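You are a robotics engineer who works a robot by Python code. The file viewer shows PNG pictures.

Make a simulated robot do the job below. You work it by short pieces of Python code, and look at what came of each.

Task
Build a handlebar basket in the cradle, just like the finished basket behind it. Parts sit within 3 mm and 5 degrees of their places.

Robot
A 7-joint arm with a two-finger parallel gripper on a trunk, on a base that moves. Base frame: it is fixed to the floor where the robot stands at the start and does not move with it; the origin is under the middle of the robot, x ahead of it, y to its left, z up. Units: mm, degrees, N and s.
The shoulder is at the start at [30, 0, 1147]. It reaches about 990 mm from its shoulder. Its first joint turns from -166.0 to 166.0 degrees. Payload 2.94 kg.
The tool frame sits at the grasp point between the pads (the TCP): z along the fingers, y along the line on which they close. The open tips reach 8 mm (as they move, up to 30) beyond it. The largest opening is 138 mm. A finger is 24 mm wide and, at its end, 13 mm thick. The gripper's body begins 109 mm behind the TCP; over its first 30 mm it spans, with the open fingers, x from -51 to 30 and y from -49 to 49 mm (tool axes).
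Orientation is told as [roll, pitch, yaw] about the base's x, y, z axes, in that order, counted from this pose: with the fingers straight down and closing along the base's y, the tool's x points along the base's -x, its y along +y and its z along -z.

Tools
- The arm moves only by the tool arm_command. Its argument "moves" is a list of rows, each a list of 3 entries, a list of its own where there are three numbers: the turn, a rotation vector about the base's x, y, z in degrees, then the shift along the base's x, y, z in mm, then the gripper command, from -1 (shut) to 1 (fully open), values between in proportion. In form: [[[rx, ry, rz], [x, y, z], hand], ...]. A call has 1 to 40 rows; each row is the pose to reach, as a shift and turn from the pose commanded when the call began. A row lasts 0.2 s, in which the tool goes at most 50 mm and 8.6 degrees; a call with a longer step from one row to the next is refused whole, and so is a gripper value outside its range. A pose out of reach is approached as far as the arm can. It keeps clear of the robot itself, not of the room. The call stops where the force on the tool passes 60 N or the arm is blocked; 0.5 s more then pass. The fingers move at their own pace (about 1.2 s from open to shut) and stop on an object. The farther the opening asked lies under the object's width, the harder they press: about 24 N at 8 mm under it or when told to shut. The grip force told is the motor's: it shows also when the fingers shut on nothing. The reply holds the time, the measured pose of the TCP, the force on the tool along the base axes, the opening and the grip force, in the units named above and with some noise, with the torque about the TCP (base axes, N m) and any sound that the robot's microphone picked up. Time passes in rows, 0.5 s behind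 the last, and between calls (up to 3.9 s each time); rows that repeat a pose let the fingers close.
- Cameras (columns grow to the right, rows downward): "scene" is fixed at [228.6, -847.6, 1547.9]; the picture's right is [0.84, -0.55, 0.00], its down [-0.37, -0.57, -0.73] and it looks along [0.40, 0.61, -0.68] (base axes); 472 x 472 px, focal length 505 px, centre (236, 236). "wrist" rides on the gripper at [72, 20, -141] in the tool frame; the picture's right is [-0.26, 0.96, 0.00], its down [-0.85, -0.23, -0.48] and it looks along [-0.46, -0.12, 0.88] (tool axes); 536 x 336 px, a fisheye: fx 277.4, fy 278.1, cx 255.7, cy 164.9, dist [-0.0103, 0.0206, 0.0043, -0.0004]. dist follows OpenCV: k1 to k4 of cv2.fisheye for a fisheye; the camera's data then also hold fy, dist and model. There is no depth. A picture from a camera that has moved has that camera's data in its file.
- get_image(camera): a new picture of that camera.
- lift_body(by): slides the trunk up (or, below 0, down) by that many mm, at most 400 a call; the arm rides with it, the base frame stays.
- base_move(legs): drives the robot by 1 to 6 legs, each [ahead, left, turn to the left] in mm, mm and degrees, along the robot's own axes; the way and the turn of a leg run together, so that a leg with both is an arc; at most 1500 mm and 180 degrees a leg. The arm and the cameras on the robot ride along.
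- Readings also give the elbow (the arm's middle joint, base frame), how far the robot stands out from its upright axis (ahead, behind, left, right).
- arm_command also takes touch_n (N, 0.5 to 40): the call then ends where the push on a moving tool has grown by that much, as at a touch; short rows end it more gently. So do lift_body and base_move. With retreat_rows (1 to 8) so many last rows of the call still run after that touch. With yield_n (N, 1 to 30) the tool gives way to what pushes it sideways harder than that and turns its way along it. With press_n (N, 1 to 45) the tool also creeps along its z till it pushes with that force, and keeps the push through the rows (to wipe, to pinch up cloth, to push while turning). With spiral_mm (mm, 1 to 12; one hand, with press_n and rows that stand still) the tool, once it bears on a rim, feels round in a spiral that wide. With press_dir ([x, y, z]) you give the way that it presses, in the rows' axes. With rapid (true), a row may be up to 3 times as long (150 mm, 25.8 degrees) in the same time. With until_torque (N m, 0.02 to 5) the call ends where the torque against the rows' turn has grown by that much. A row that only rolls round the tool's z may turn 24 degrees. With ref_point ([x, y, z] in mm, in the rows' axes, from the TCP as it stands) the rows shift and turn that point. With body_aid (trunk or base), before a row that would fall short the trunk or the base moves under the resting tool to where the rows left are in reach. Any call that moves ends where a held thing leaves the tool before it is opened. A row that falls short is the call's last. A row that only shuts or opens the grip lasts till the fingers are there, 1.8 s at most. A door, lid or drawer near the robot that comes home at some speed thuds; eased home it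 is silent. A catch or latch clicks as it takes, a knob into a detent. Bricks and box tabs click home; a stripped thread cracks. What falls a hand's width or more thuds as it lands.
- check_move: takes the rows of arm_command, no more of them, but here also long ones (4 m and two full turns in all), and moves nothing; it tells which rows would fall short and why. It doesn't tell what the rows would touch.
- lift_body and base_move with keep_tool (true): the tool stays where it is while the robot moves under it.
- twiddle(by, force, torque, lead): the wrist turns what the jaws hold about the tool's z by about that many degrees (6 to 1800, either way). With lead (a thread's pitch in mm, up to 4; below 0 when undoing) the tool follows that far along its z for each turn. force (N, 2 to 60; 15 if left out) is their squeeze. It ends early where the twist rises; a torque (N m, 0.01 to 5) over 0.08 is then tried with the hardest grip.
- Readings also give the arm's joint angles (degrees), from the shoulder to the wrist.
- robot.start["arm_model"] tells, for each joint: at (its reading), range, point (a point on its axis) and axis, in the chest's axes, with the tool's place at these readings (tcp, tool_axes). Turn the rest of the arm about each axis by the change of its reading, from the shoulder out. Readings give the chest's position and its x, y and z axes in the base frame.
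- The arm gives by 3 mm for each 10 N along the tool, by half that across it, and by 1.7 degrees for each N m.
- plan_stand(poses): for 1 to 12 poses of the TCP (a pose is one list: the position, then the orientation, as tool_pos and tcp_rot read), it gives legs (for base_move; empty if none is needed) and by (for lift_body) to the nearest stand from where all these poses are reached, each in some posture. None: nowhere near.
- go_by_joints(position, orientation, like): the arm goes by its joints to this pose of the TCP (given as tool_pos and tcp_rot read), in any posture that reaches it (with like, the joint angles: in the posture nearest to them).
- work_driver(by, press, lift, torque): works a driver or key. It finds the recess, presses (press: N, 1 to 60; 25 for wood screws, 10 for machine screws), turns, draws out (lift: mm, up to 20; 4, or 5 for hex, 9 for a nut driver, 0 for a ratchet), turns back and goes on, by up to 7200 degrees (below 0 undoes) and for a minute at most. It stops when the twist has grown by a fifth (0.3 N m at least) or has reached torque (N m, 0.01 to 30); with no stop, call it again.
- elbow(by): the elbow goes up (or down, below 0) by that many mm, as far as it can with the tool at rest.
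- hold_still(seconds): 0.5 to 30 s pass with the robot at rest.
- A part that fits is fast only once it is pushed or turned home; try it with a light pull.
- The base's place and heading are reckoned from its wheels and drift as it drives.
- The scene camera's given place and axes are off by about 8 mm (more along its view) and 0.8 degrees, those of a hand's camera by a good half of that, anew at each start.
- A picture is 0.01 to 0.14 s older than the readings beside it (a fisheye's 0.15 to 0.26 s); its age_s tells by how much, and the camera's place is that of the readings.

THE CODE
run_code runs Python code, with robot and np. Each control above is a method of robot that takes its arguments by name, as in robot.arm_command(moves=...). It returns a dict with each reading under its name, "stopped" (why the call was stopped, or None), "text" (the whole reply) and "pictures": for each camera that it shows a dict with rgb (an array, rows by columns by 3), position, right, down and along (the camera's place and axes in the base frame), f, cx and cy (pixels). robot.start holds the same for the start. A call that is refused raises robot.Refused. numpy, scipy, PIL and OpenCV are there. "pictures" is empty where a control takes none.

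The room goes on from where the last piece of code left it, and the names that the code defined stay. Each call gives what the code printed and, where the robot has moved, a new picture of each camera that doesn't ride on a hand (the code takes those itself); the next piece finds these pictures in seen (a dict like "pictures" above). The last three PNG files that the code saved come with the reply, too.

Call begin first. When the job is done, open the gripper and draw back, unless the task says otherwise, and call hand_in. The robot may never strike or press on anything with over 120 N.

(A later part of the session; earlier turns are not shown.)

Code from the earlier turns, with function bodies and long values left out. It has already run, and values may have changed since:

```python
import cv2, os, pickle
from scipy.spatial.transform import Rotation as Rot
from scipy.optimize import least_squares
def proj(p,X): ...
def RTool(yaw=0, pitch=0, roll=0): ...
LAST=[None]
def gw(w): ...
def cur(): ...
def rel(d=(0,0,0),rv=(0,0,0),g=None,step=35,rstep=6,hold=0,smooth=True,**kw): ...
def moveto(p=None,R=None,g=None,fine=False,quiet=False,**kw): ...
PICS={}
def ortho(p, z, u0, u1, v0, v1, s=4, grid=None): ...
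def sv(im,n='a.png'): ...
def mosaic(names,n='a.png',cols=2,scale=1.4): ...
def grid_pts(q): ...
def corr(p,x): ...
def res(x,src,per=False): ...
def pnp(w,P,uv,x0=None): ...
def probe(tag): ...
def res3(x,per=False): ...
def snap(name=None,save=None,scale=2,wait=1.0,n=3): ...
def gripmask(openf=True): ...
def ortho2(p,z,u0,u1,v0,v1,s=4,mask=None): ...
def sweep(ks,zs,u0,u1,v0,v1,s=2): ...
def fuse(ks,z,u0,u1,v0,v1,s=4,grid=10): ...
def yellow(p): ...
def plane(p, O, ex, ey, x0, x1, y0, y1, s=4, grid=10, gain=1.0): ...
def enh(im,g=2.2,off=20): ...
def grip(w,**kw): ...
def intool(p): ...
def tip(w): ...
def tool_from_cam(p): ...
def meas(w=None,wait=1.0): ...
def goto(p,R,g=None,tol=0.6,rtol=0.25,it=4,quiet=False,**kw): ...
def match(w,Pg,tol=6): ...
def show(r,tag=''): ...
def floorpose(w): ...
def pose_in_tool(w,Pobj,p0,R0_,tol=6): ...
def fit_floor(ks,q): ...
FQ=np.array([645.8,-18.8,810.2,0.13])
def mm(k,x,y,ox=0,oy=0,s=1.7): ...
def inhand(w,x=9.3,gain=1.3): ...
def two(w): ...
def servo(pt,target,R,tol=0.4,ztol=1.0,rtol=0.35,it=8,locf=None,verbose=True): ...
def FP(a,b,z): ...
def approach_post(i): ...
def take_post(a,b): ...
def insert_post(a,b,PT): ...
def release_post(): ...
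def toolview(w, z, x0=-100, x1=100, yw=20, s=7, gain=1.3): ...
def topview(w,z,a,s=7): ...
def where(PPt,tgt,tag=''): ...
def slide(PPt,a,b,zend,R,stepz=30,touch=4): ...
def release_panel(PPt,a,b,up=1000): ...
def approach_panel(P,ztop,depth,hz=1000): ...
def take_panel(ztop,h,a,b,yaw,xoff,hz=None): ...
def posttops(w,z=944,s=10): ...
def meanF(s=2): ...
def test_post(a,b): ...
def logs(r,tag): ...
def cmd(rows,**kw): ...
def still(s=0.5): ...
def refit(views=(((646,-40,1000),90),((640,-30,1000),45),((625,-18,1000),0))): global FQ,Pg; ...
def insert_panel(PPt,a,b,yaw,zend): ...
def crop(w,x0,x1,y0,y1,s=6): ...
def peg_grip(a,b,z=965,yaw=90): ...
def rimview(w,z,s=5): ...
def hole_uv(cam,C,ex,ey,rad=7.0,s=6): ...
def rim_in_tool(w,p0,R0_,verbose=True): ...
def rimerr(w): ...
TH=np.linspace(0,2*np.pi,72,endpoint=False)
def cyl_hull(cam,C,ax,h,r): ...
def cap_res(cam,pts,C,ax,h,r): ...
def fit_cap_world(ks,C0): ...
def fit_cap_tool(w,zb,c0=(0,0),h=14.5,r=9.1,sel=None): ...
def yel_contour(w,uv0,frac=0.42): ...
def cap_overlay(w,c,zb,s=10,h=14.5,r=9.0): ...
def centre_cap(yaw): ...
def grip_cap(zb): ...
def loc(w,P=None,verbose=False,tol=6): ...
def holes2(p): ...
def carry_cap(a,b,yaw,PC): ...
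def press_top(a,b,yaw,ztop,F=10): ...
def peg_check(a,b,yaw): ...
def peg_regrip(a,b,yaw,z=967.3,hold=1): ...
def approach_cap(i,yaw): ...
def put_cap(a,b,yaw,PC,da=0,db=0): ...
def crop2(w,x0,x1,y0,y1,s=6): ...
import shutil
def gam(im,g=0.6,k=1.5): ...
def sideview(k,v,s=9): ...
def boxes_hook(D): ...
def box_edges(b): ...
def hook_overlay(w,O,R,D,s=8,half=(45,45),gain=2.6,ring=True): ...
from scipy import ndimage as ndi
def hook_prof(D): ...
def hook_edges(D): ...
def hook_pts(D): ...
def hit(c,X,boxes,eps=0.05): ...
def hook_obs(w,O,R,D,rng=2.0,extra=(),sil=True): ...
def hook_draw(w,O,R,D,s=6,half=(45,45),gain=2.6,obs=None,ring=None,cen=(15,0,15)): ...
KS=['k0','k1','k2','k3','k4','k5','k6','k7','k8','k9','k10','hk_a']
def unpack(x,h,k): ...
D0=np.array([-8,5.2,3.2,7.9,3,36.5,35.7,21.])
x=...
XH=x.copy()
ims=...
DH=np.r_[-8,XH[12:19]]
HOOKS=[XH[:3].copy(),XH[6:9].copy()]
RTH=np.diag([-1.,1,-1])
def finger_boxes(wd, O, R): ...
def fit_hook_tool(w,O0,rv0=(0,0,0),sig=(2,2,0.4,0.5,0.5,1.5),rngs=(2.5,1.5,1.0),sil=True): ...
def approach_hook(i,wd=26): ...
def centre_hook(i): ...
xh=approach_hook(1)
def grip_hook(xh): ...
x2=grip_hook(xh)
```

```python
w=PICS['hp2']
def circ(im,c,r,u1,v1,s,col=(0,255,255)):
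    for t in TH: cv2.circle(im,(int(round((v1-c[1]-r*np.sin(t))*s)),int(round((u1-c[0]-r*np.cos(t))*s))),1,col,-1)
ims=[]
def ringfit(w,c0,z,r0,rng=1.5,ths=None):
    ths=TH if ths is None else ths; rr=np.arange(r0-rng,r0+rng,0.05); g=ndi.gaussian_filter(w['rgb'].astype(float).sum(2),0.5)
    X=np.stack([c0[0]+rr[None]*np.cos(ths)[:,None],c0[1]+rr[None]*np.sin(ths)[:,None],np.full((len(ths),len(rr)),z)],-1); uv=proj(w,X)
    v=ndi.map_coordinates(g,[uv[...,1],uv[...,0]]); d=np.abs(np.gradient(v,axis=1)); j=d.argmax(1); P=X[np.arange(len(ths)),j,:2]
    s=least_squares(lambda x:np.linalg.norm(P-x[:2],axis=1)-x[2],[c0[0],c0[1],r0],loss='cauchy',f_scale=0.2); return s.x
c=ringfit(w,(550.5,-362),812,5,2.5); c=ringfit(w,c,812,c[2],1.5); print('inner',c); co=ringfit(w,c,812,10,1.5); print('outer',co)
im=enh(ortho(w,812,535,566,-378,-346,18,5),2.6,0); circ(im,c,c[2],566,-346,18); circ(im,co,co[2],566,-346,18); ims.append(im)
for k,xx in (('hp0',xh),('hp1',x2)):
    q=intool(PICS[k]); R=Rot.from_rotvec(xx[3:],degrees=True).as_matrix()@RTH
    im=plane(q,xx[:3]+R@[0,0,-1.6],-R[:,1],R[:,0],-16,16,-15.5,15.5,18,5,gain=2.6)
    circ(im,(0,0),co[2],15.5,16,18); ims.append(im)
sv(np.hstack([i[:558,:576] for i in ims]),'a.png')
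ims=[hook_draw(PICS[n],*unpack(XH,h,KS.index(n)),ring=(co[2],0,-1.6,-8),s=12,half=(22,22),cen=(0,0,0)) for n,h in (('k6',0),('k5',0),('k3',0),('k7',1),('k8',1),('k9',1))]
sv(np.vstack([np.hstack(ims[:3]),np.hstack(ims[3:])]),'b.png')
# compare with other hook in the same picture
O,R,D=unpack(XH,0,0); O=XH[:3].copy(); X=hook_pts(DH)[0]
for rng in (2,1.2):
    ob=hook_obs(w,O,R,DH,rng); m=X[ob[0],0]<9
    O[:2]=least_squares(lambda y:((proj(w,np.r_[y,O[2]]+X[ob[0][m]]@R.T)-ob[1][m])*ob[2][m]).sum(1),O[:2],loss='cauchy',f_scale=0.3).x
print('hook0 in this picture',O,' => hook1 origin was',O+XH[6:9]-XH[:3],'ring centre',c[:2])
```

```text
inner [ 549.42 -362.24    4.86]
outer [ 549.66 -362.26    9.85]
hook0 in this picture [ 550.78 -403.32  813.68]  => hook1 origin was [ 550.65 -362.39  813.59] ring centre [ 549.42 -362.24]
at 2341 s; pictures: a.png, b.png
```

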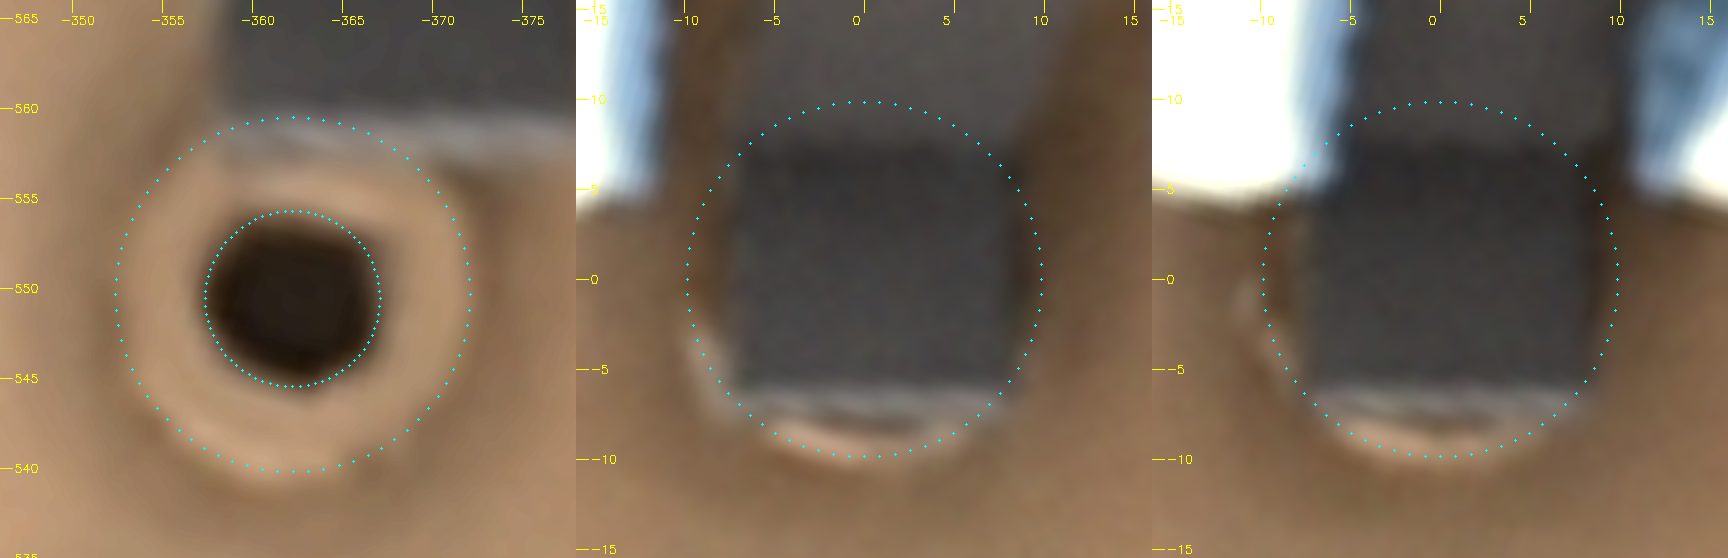

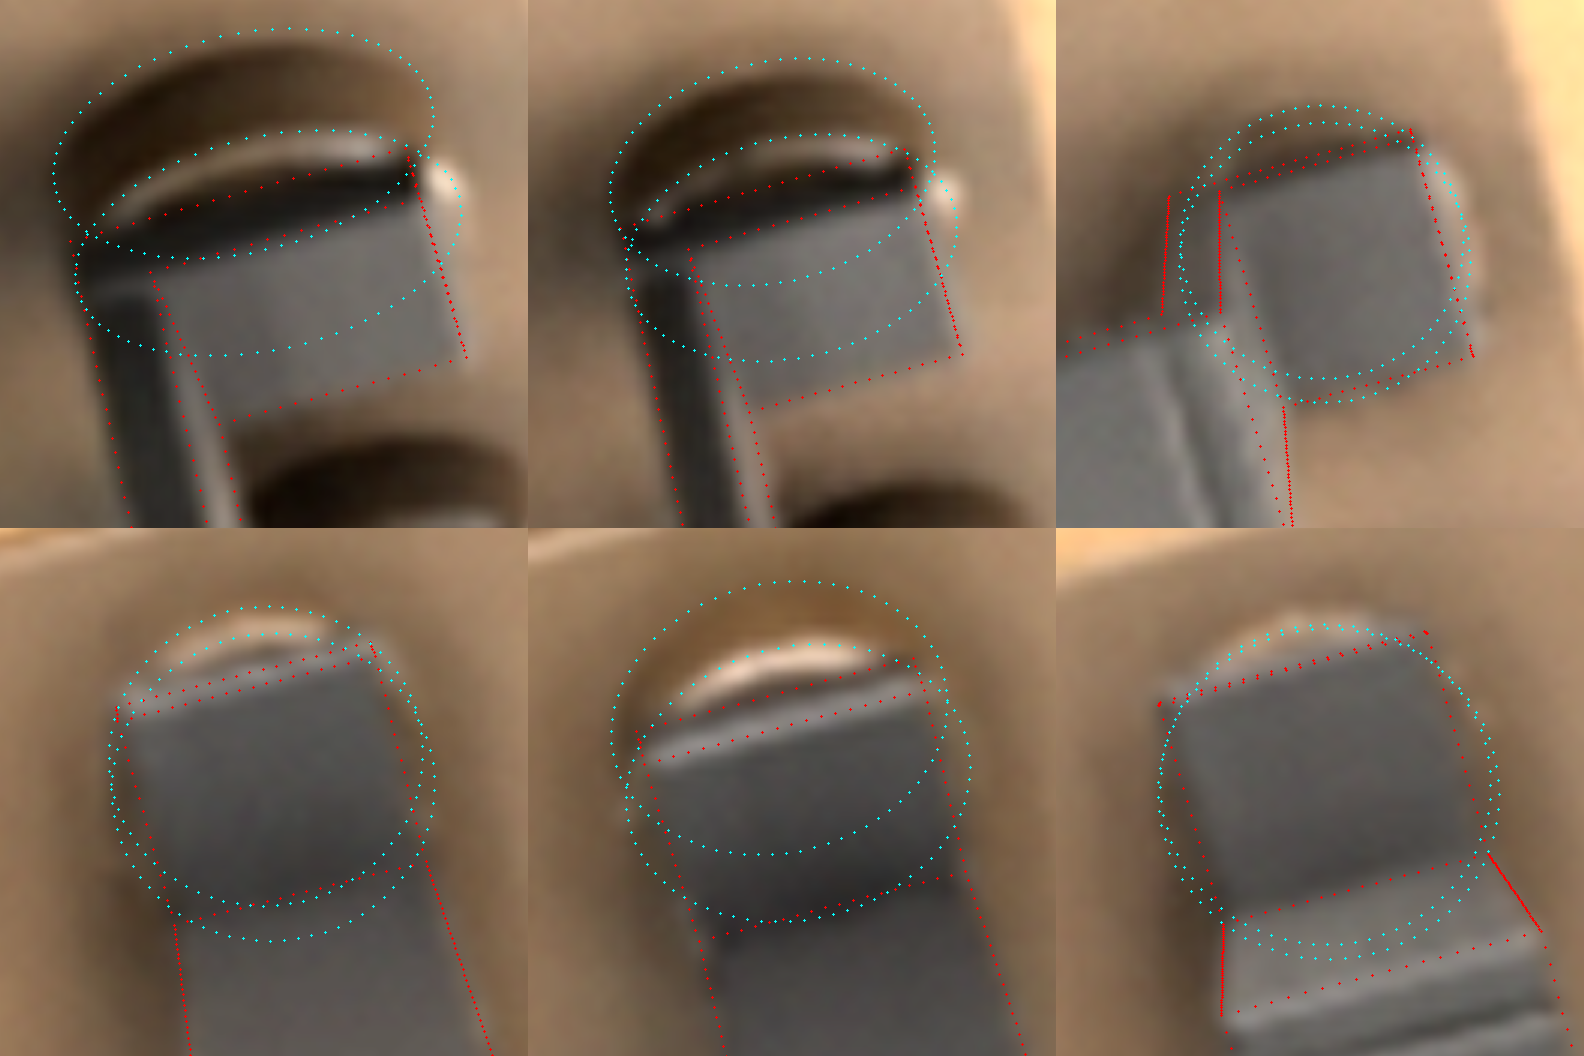

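```python
def hookpt(x2,dx=-0.7):
    R=Rot.from_rotvec(x2[3:],degrees=True).as_matrix()@RTH
    return x2[:3]+R@[dx,0,0],R
PH,RH=hookpt(x2); print(PH)
def holeview(w,b,z=936,s=20):
    ex=FP(0,-1,0)-FP(0,0,0); ey=FP(1,0,0)-FP(0,0,0)
    im=plane(w['loc'],FP(63,b,z),ex,ey,-12,12,-16,12,s,grid=2)
    cv2.drawMarker(im,(12*s,12*s),(255,0,0),0,20,1); return im
def carry_hook(b):
    p0,R_=cur()
    moveto((p0[0],p0[1],1050),R_,step=25,quiet=True)
    moveto((690,-200,1050),RTool(FQ[3]),step=30,quiet=True)
    moveto(FP(73,b,1050),RTool(FQ[3]),step=30,quiet=True)
    ims=[]
    for n,(da,z) in enumerate(((15,965),(35,965),(0,985))):
        w=servo(PH,FP(63+da,b,z),RTool(FQ[3]),it=1,tol=1.5,verbose=False)
        w=snap('hq%d'%n,n=3); loc(w,verbose=True); ims.append(holeview(w,b))
    sv(np.hstack(ims),'a.png'); sv(cv2.resize(w['rgb'],None,fx=2,fy=2,interpolation=cv2.INTER_CUBIC),'b.png')
carry_hook(40)
```

```text
[11.35  0.06 44.64]
loc n 14 dx [ 0.44  0.43 -0.1   0.01 -0.01  0.03] rms 0.06317723392389911 area 0.84
loc n 11 dx [ 0.15  0.52 -0.08  0.    0.    0.02] rms 0.06641775055084831 area 0.86
loc n 16 dx [ 0.43 -0.13  0.46  0.01  0.01 -0.05] rms 0.06967675246078758 area 0.82
at 2362 s; pictures: scene, a.png, b.png
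```

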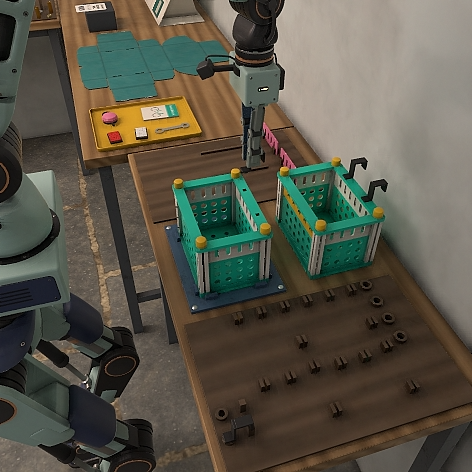

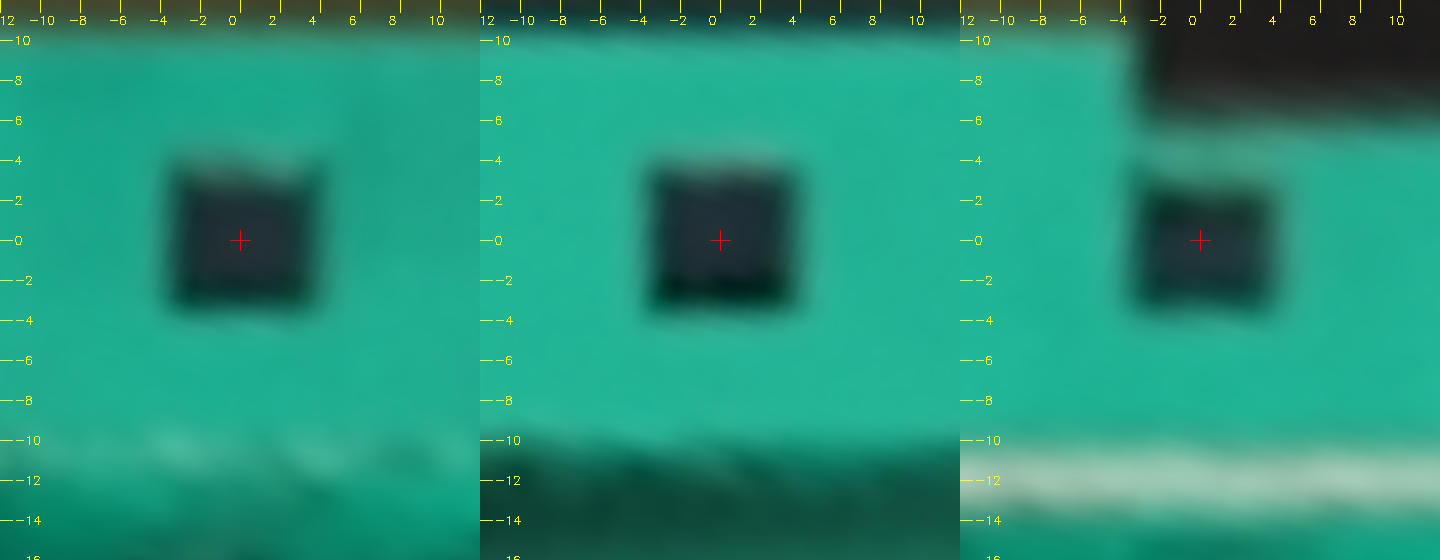

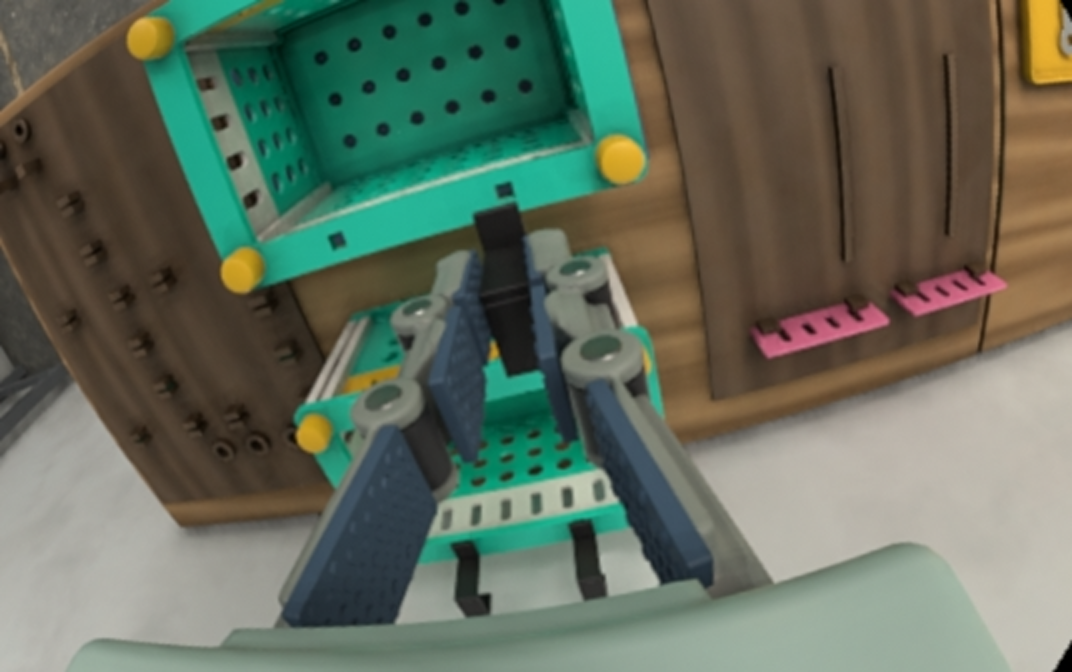

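```python
def put_hook(a,b,PH,Rr,z0=946,pre=True):
    if pre:
        w=servo(PH,FP(a,b,955),Rr,it=2,tol=1.0,verbose=False)
        w=servo(PH,FP(a,b,z0),Rr,it=12,tol=0.25,rtol=0.35)
    else: w=snap(n=1)
    for i in range(12):
        p,R=loc(w); e=FP(a,b,0)-(p+R@PH)
        last=-e[2]<937.5
        r=rel((0.4*e[0],0.4*e[1],-4 if last else -1.6),step=0.4,smooth=False,touch_n=2.5)
        w=snap('hq4',n=1); p,R=loc(w); q=p+R@PH-FP(a,b,0); print('  hook at',q,meanF(1),'STOP' if r['stopped'] else '')
        if r['stopped'] or last: break
    sv(cv2.resize(w['rgb'],None,fx=2,fy=2,interpolation=cv2.INTER_CUBIC),'b.png')
    x,im,n=fit_hook_tool(w,x2[:3],x2[3:],sig=(2,2,0.4,1,1,1.5)); print('in hand',x); sv(im,'a.png')
    return q,r
RrH=RTool(FQ[3])
q,r=put_hook(63.2,39.9,PH,RrH); show(r)
```

```text
servo 0 e [ 0.2  -0.42 -9.06] er [ 0.1  -0.21  0.1 ]
 servo 12 e [ 0.93 -0.09  0.08] er [ 0.09 -0.29  0.07]
  hook at [  0.11  -0.32 943.75] [-0.18 -0.04 -0.29] 
  hook at [  0.06  -0.4  942.83] [-0.25  0.15  0.12] 
  hook at [ -0.16  -0.27 940.72] [-0.25  0.22  0.18] 
  hook at [  0.06   0.59 938.83] [-0.29  0.18 -0.16] 
  hook at [  0.09   0.55 938.81] [-0.29  0.06 -0.22] 
   !!! 2401.7 move heard: snap
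  hook at [ -0.33   0.31 937.67] [-1.3  -0.48 -0.06] STOP
in hand [10.85 -0.03 44.67  0.33  0.36 -0.37]
 t 2401.7 p [719.8  22.4 982.1] rpy [-0.1  0.1  0.4] F [-2.  -0.8  0.3] M [-0.04 -0.09  0.05] w 15.6 gf 24.1 | STOP: stopped in row 4: the force on the tool changed by as much as was asked; the commanded pose now lies on the ro | heard: snap
at 2404 s; pictures: scene, b.png, a.png
```

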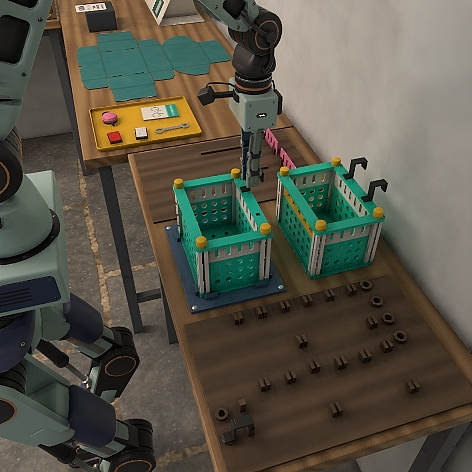

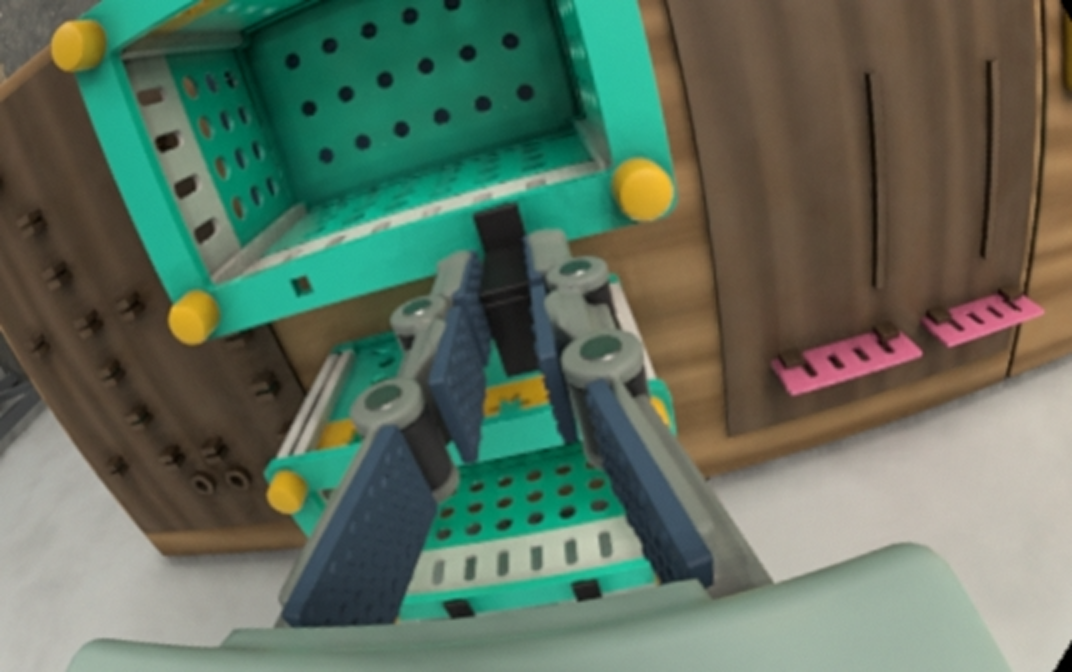

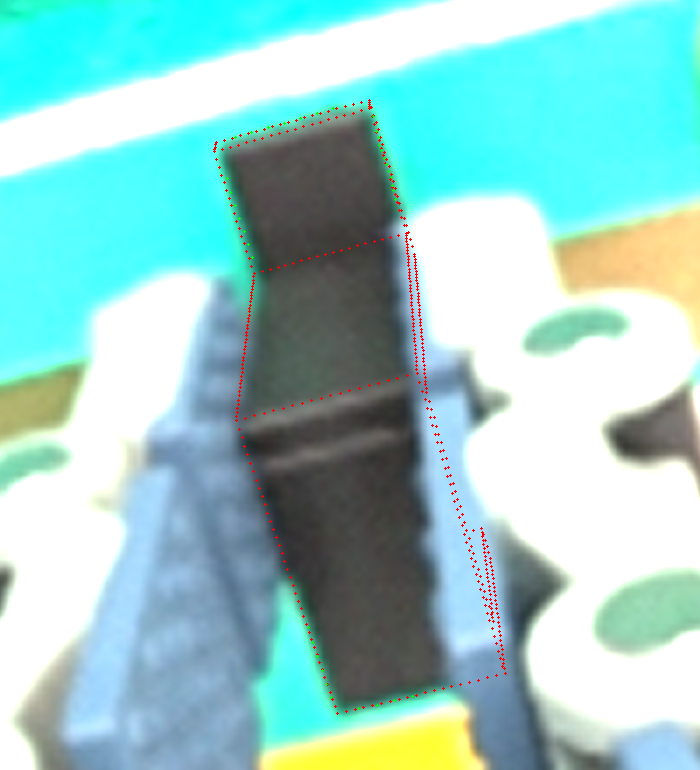

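```python
r=rel((0,0,-3),step=0.4,smooth=False,touch_n=5); show(r)
w=snap(n=2); p,R=loc(w); print(p+R@PH-FP(63.2,39.9,0),meanF(1))
r=grip(28); show(r)
p,R=cur(); r=rel((0,0,30),step=8,touch_n=3); show(r)
r=rel((0,0,40),step=20)
w=snap('hr1','c.png')
xh=approach_hook(0)
```

```text
t 2405.3 p [720.1  22.6 982.1] rpy [-0.1  0.2  0.4] F [0.7 0.4 0.7] M [-0.04 -0.03  0.05] w 15.6 gf 23.7 | STOP: stopped in row 5: the force on the tool changed by as much as was asked; the commanded pose now lies on the ro | 
[ -0.34   0.35 937.78] [-0.06 -0.28  0.33]
 t 2408.1 p [720.9  22.2 982.7] rpy [-0.1  0.2  0.4] F [ 0.1  0.3 -0.5] M [ 0.02 -0.02 -0.01] w 28.2 gf 0.2  | meanF [-0.2  0.  -0.2]
 t 2409.8 p [ 719.7   21.2 1013.3] rpy [-0.1  0.1  0.4] F [0.2 0.3 0.1] M [ 0.    0.02 -0.02] w 28.2 gf 0.1  | 
goto [ 560.65 -402.89  888.  ] err [ 0.13  0.98 -0.62] [ 0.06  0.43 -0.4 ] it 2
 t 2425.2 p [ 561.8 -403.5  859.6] rpy [ 0.  -0.4  0.4] F [ 0.1 -0.2  0.1] M [ 0.04  0.03 -0.01] w 25.4 gf 0.0  | 
hook in tool [10.78  0.76 46.18 -0.02  0.57  0.08] 78 z 860.0 er [ 0.06  0.42 -0.21]
hook in tool [ 9.29  0.4  45.59  0.01  0.01  0.23] 70 z 859.3 er [-0.02 -0.08 -0.2 ]
at 2428 s; pictures: scene, c.png, a.png, b.png
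```

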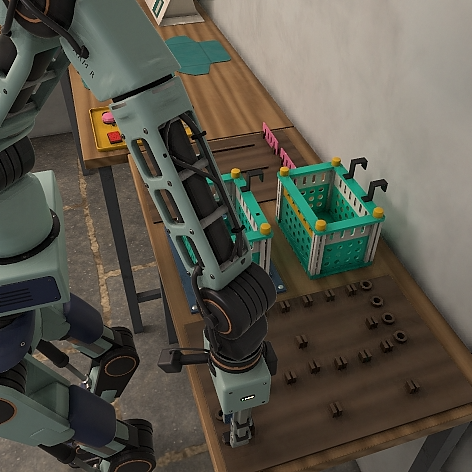

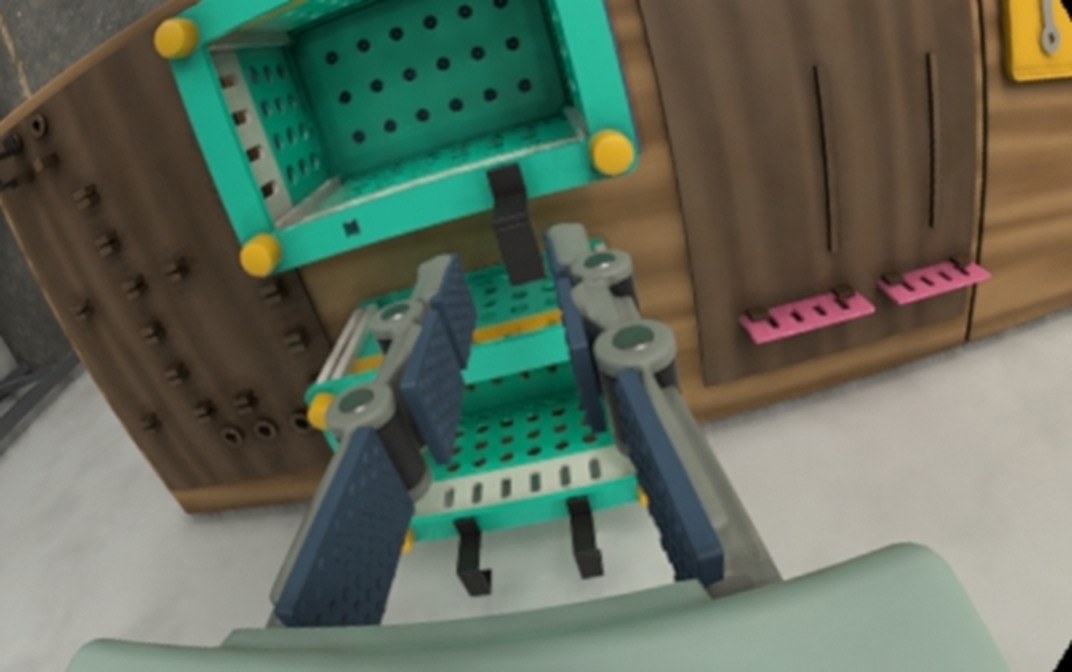

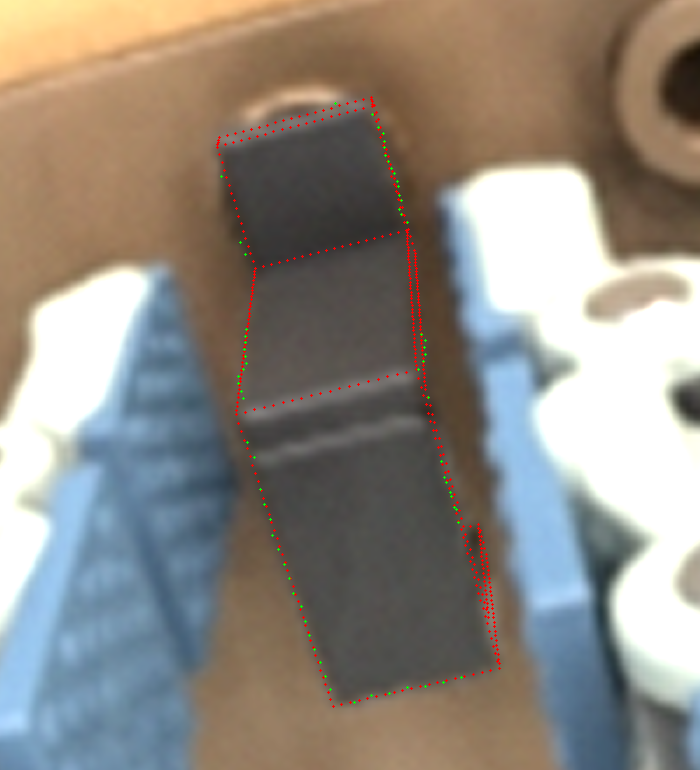

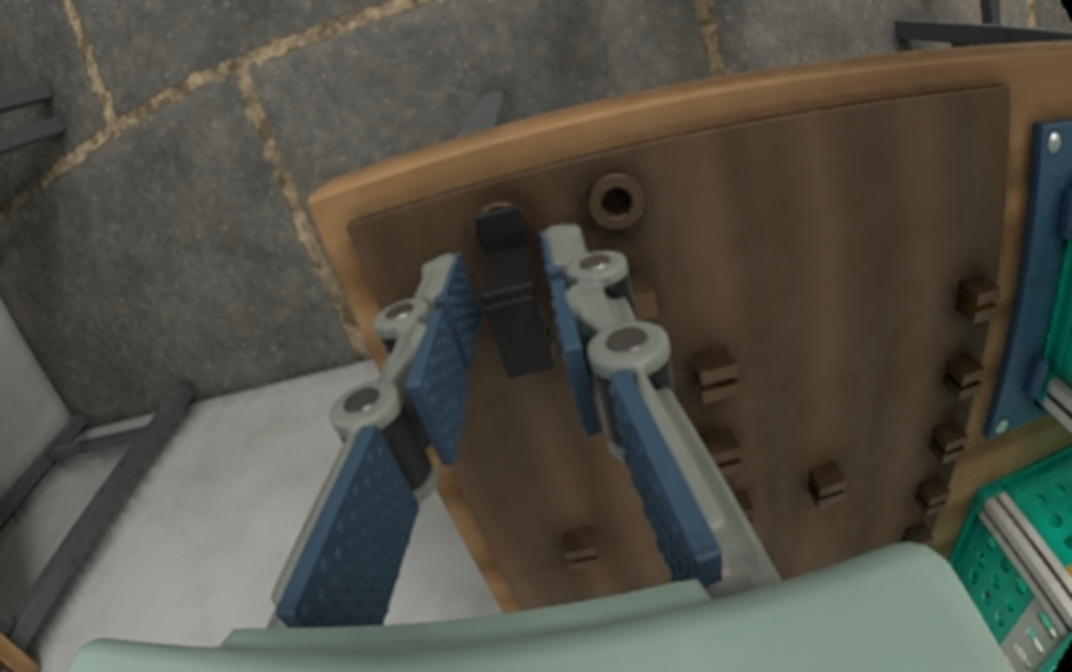

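```python
x2=grip_hook(xh); shutil.copy('a.png','c.png')
PH,RH=hookpt(x2); print(PH)
carry_hook(-40)
```

```text
t 2429.7 p [ 561.1 -402.6  859.9] rpy [-0.   0.1  0.4] F [ 0.9  0.2 -0.1] M [0.01 0.   0.01] w 16.0 gf 23.5  | meanF [ 0.1 -0.3 -0. ]
gripped [ 9.44  0.01 45.57  0.24  0.32 -0.16] 28
 t 2432.9 p [ 560.7 -403.1  870.6] rpy [-0.   0.1  0.4] F [0.  0.2 0.2] M [-0.02 -0.01  0.  ] w 16.0 gf 23.3  | 
 t 2434.5 p [ 561.6 -403.6  912. ] rpy [0.1 0.1 0.4] F [-0.6 -0.3 -0.6] M [ 0.03  0.01 -0.04] w 16.0 gf 23.4  | 
held [ 9.53  0.   45.55  0.26  0.59 -0.17] 32
[10.23  0.   45.55]
loc n 9 dx [ 0.9  -0.15 -0.05 -0.01 -0.01  0.03] rms 0.05700505891234317 area 0.86
loc n 5 dx [ 1.12 -0.07  0.21  0.01 -0.    0.01] rms 0.05338344814780002 area 0.87
loc n 13 dx [ 0.5  -0.47 -0.   -0.03  0.    0.04] rms 0.08607641827611662 area 0.82
at 2456 s; pictures: scene, c.png, a.png, b.png
```

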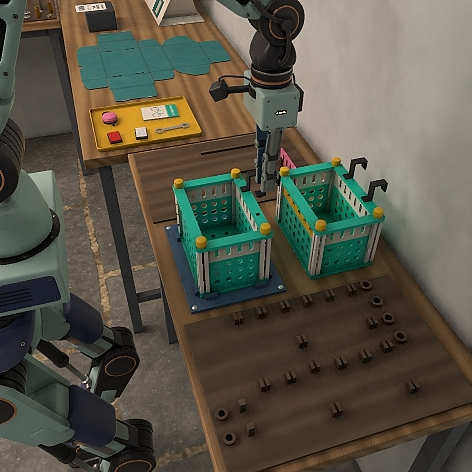

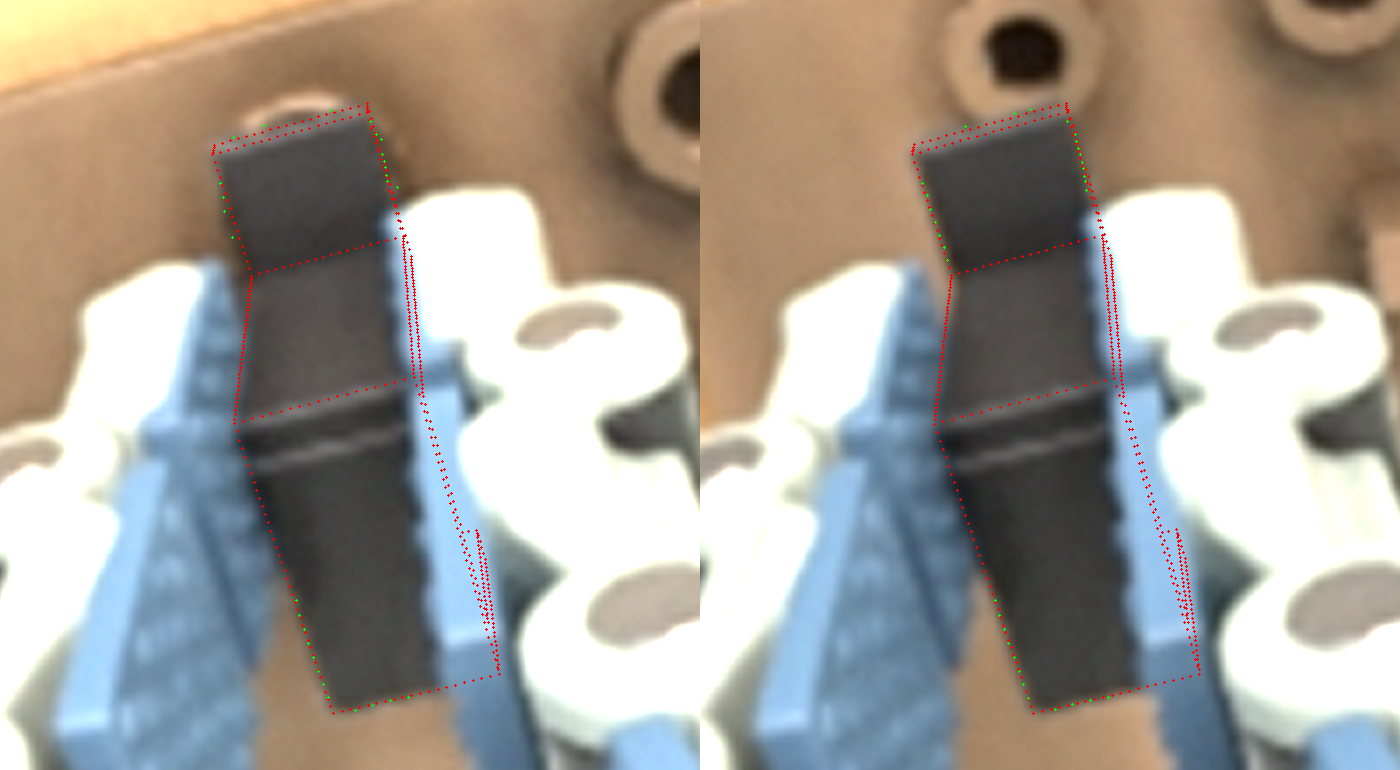

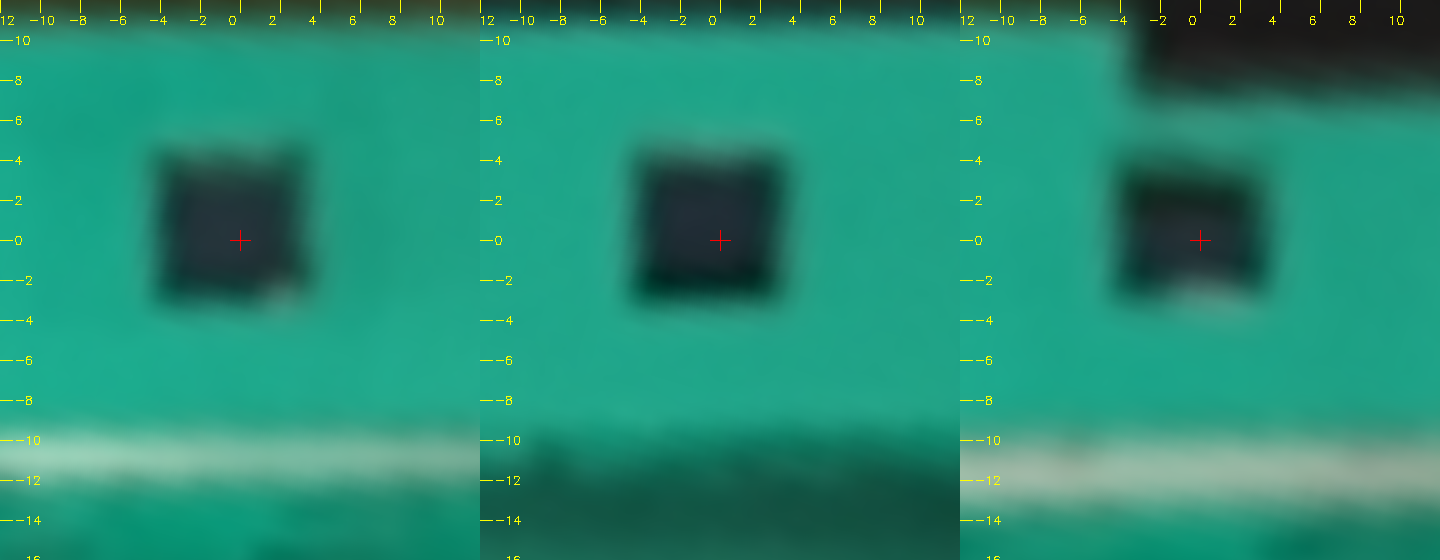

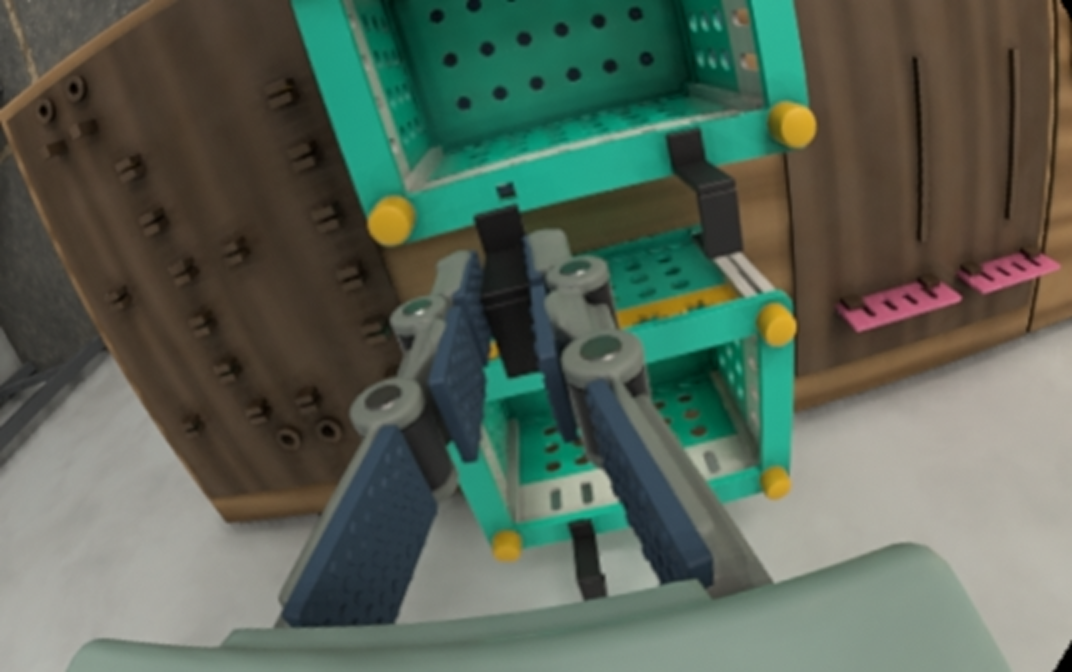

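```python
q,r=put_hook(63.35,-39.3,PH,RrH); show(r)
```

```text
servo 0 e [-0.16 -0.01 -9.6 ] er [ 0.02  0.16 -0.01]
 servo 6 e [-0.22 -0.07 -0.42] er [0.05 0.13 0.03]
  hook at [  0.21   0.06 943.91] [ 0.03  0.01 -0.11] 
  hook at [  0.04   0.07 943.22] [0.   0.28 0.1 ] 
  hook at [  0.09   0.09 940.91] [-0.37  0.32  0.27] 
  hook at [ -0.02  -0.23 940.06] [-0.09  0.   -0.29] 
  hook at [ -0.08  -0.33 938.2 ] [-0.24 -0.01 -0.06] 
  hook at [  0.13   0.2  937.24] [-0.76 -0.56  0.13] 
   !!! 2489.5 move heard: snap
  hook at [ -0.34  -0.13 937.42] [-0.58 -0.21  0.4 ] STOP
in hand [ 9.85 -0.03 45.53  0.29  0.84 -0.18]
 t 2489.5 p [720.3 -56.7 983.2] rpy [0.  0.  0.4] F [-0.3 -0.3 -0.4] M [-0.07  0.01 -0.04] w 16.0 gf 23.5 | STOP: stopped in row 2: the force on the tool changed by as much as was asked; the commanded pose now lies on the ro | heard: snap
at 2492 s; pictures: scene, b.png, a.png
```

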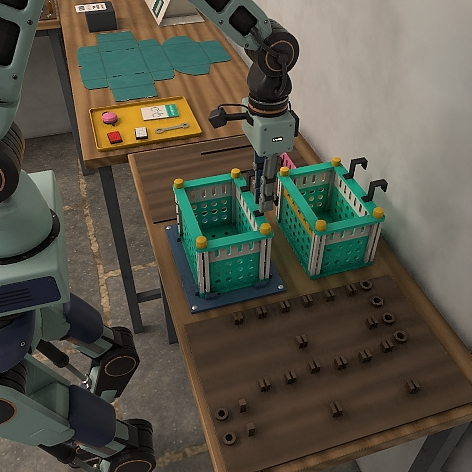

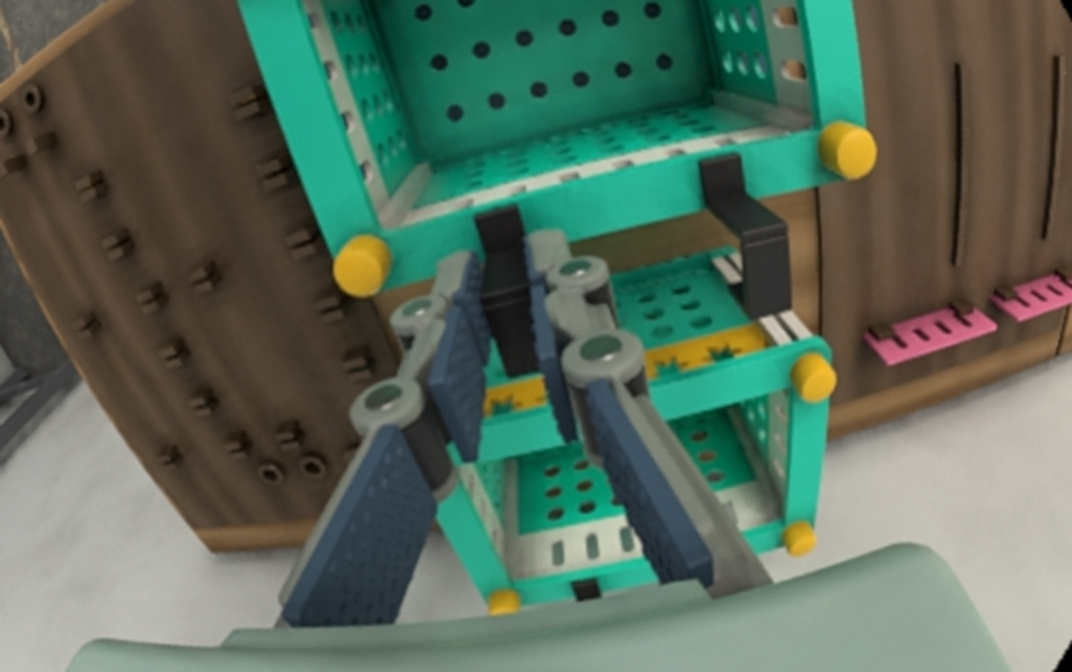

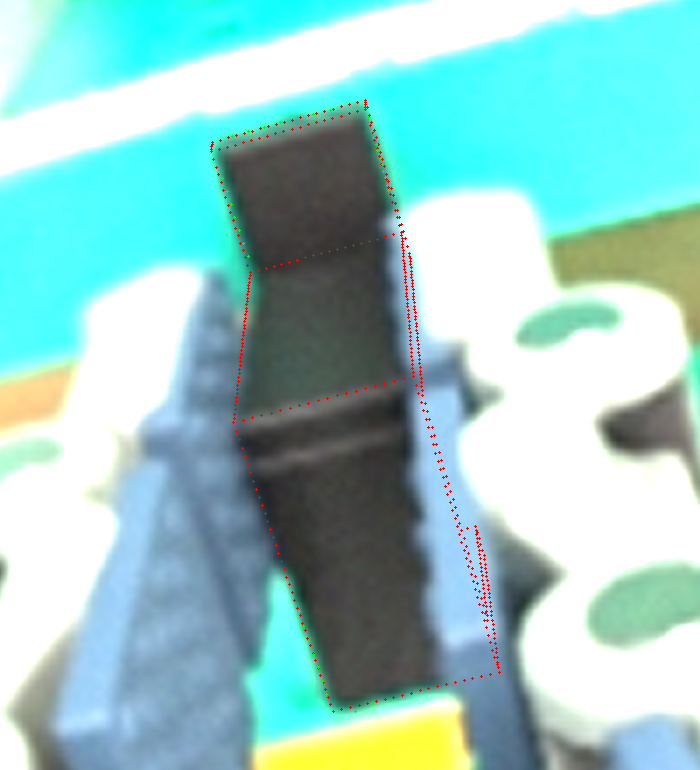

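```python
r=rel((0,0,-2.5),step=0.4,smooth=False,touch_n=4); show(r)
r=grip(28); show(r)
r=rel((0,0,30),step=8,touch_n=3); show(r)
r=rel((0,0,50),step=20)
views=[('z0',(660,-20,1065),0,0),('z1',(800,-25,1065),0,0),('z2',(730,-200,1030),90,-20),('z3',(650,-220,980),90,-30)]
for n,P,y,pt in views:
    if n=='z2': moveto((730,-200,1065),RTool(45),quiet=True)
    r=moveto(P,RTool(y,pt),g=1.0,quiet=True,step=25)
    if r['stopped']: break
    snap(n); print(n,LAST[0]['joint angles'])
mosaic([v[0] for v in views],'a.png',cols=2,scale=1.7)
```

```text
!!! 2493.1 move heard: pop
 t 2493.1 p [720.3 -56.6 983.2] rpy [ 0.  -0.1  0.4] F [0.1 0.3 0.6] M [-0.02  0.03  0.01] w 16.0 gf 23.8 | STOP: stopped in row 5: the force on the tool changed by as much as was asked; the commanded pose now lies on the ro | heard: pop
   !!! 2493.8 move heard: pop
 t 2493.8 p [721.1 -56.4 982.5] rpy [0.  0.  0.4] F [-0.4 -0.8 -0.9] M [ 0.01 -0.03  0.  ] w 28.1 gf 0.0  | meanF [ 0.  -0.2 -0.1] ; heard: pop
 t 2495.5 p [ 719.4  -57.4 1013.5] rpy [ 0.  -0.1  0.4] F [ 0.6 -0.  -0.2] M [-0.02 -0.01  0.01] w 28.1 gf 0.1  | 
z0 [1.7, 5.0, 8.5, 119.4, -0.9, 55.5, 7.3]
z1 [1.2, 25.4, 7.2, 90.7, -3.5, 63.9, 6.9]
z2 [42.9, 28.2, 20.6, 97.3, 9.1, 64.6, -118.3]
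z3 [55.9, 30.4, 20.9, 107.9, 15.2, 62.5, -135.2]
at 2511 s; pictures: scene, a.png
```

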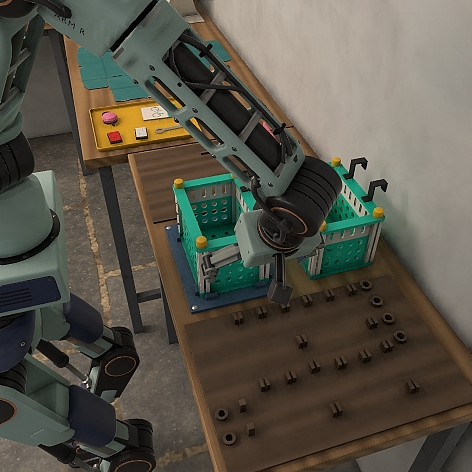

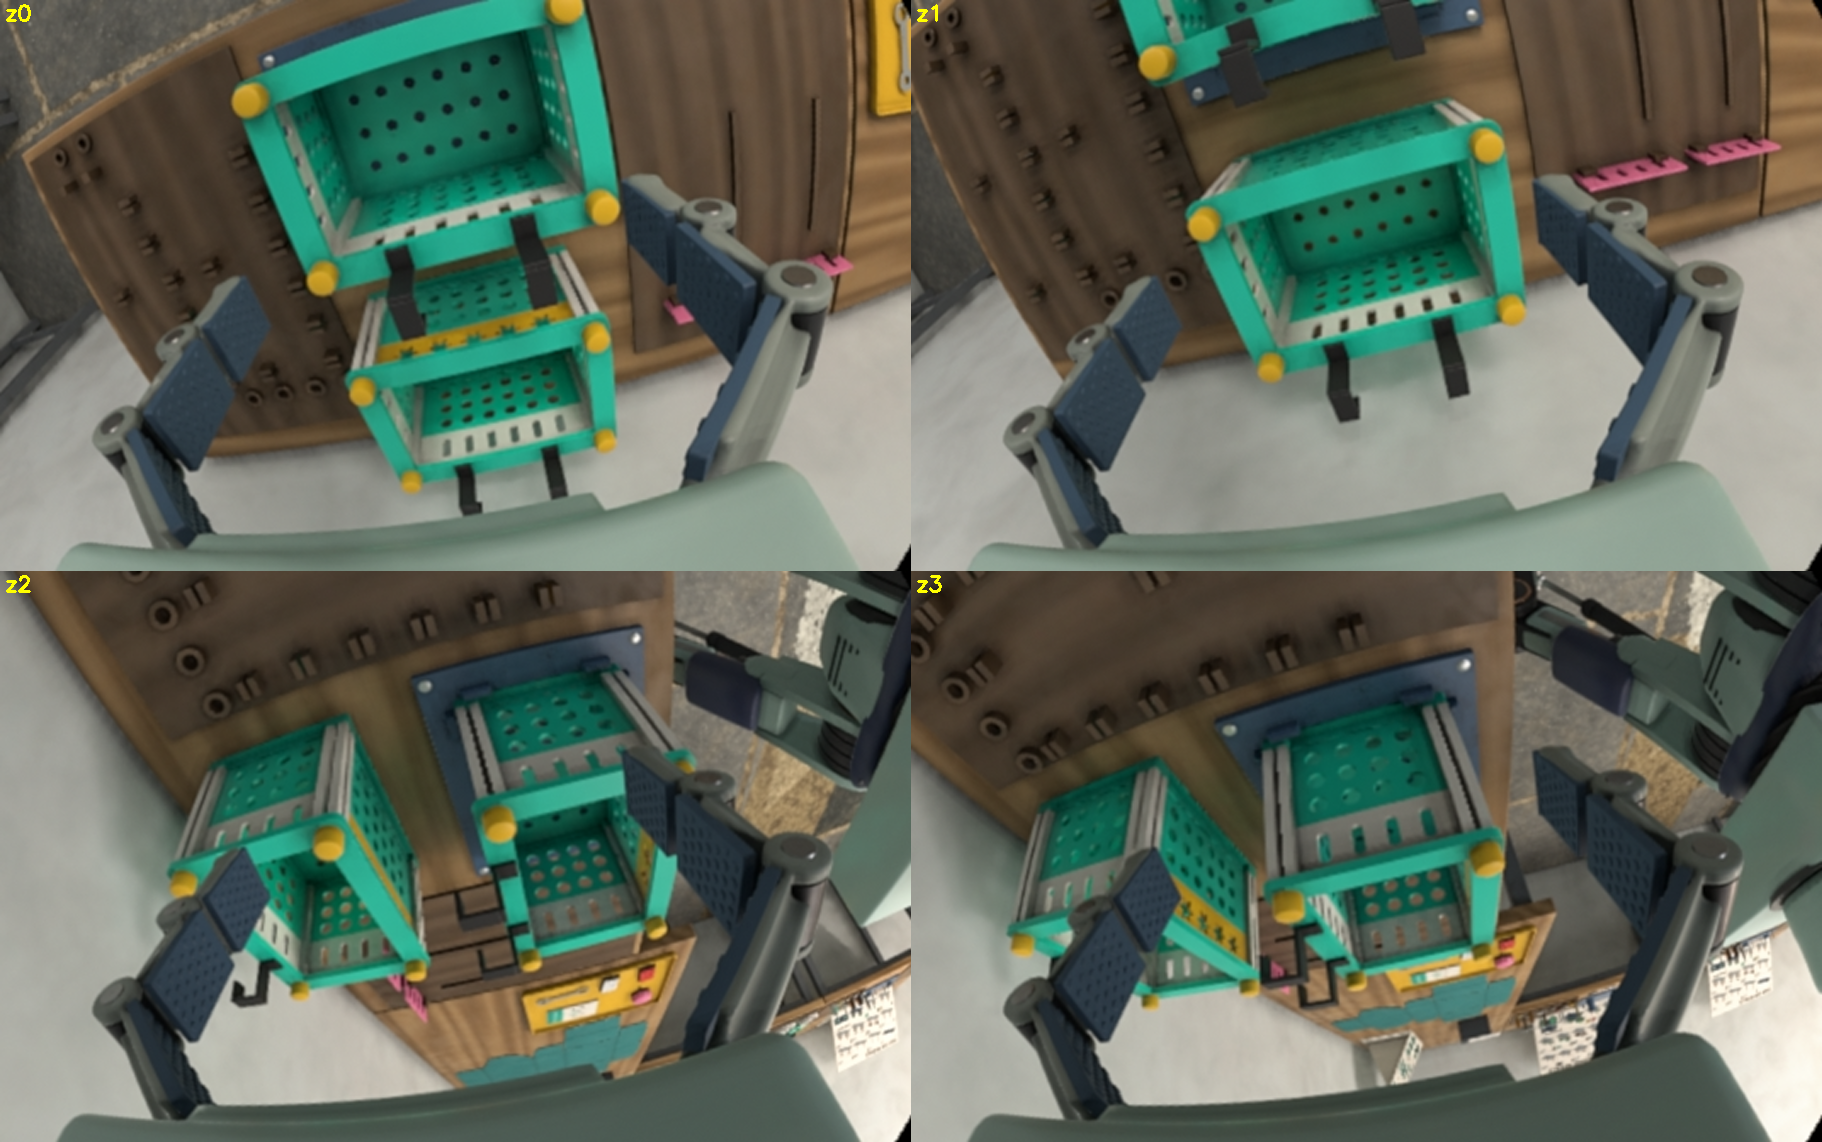

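```python
def fit_hook_world(ks,O0):
    x=np.r_[O0,0,0,FQ[3],np.zeros(3*len(ks))]; X=hook_pts(DH)[0]; x0=x.copy()
    un=lambda x,k:(x[:3]+x[6+3*k:9+3*k],Rot.from_rotvec(x[3:6],degrees=True).as_matrix())
    for rng in (2.5,1.5,1):
        ob=[hook_obs(PICS[n],*un(x,k),DH,rng) for k,n in enumerate(ks)]
        def f(x):
            r=np.concatenate([((proj(PICS[n],un(x,k)[0]+X[ob[k][0]]@un(x,k)[1].T)-ob[k][1])*ob[k][2]).sum(1) for k,n in enumerate(ks)])
            return np.r_[np.sign(r)*0.3*np.sqrt(np.log1p((r/0.3)**2)),x[6:]*0.5]
        x=least_squares(f,x).x
    return x[:6],[hook_draw(PICS[n],*un(x,k),DH,s=6,half=(36,36),gain=1.6) for k,n in enumerate(ks)]
rows=[]
for b in (40,-39.5):
    xx,ims=fit_hook_world(['z0','z1','z2','z3'],FP(63.7,b,937.3)); print(b,xx[:3]-FP(63.7,b,937.3),xx[3:]); rows.append(np.hstack(ims))
sv(np.vstack(rows),'a.png')
```

```text
40 [ 0.61  0.42 -0.59] [-1.39  0.11 -1.48]
-39.5 [ 0.6  -0.45 -0.64] [-2.08  0.11 -1.61]
at 2511 s; pictures: a.png
```

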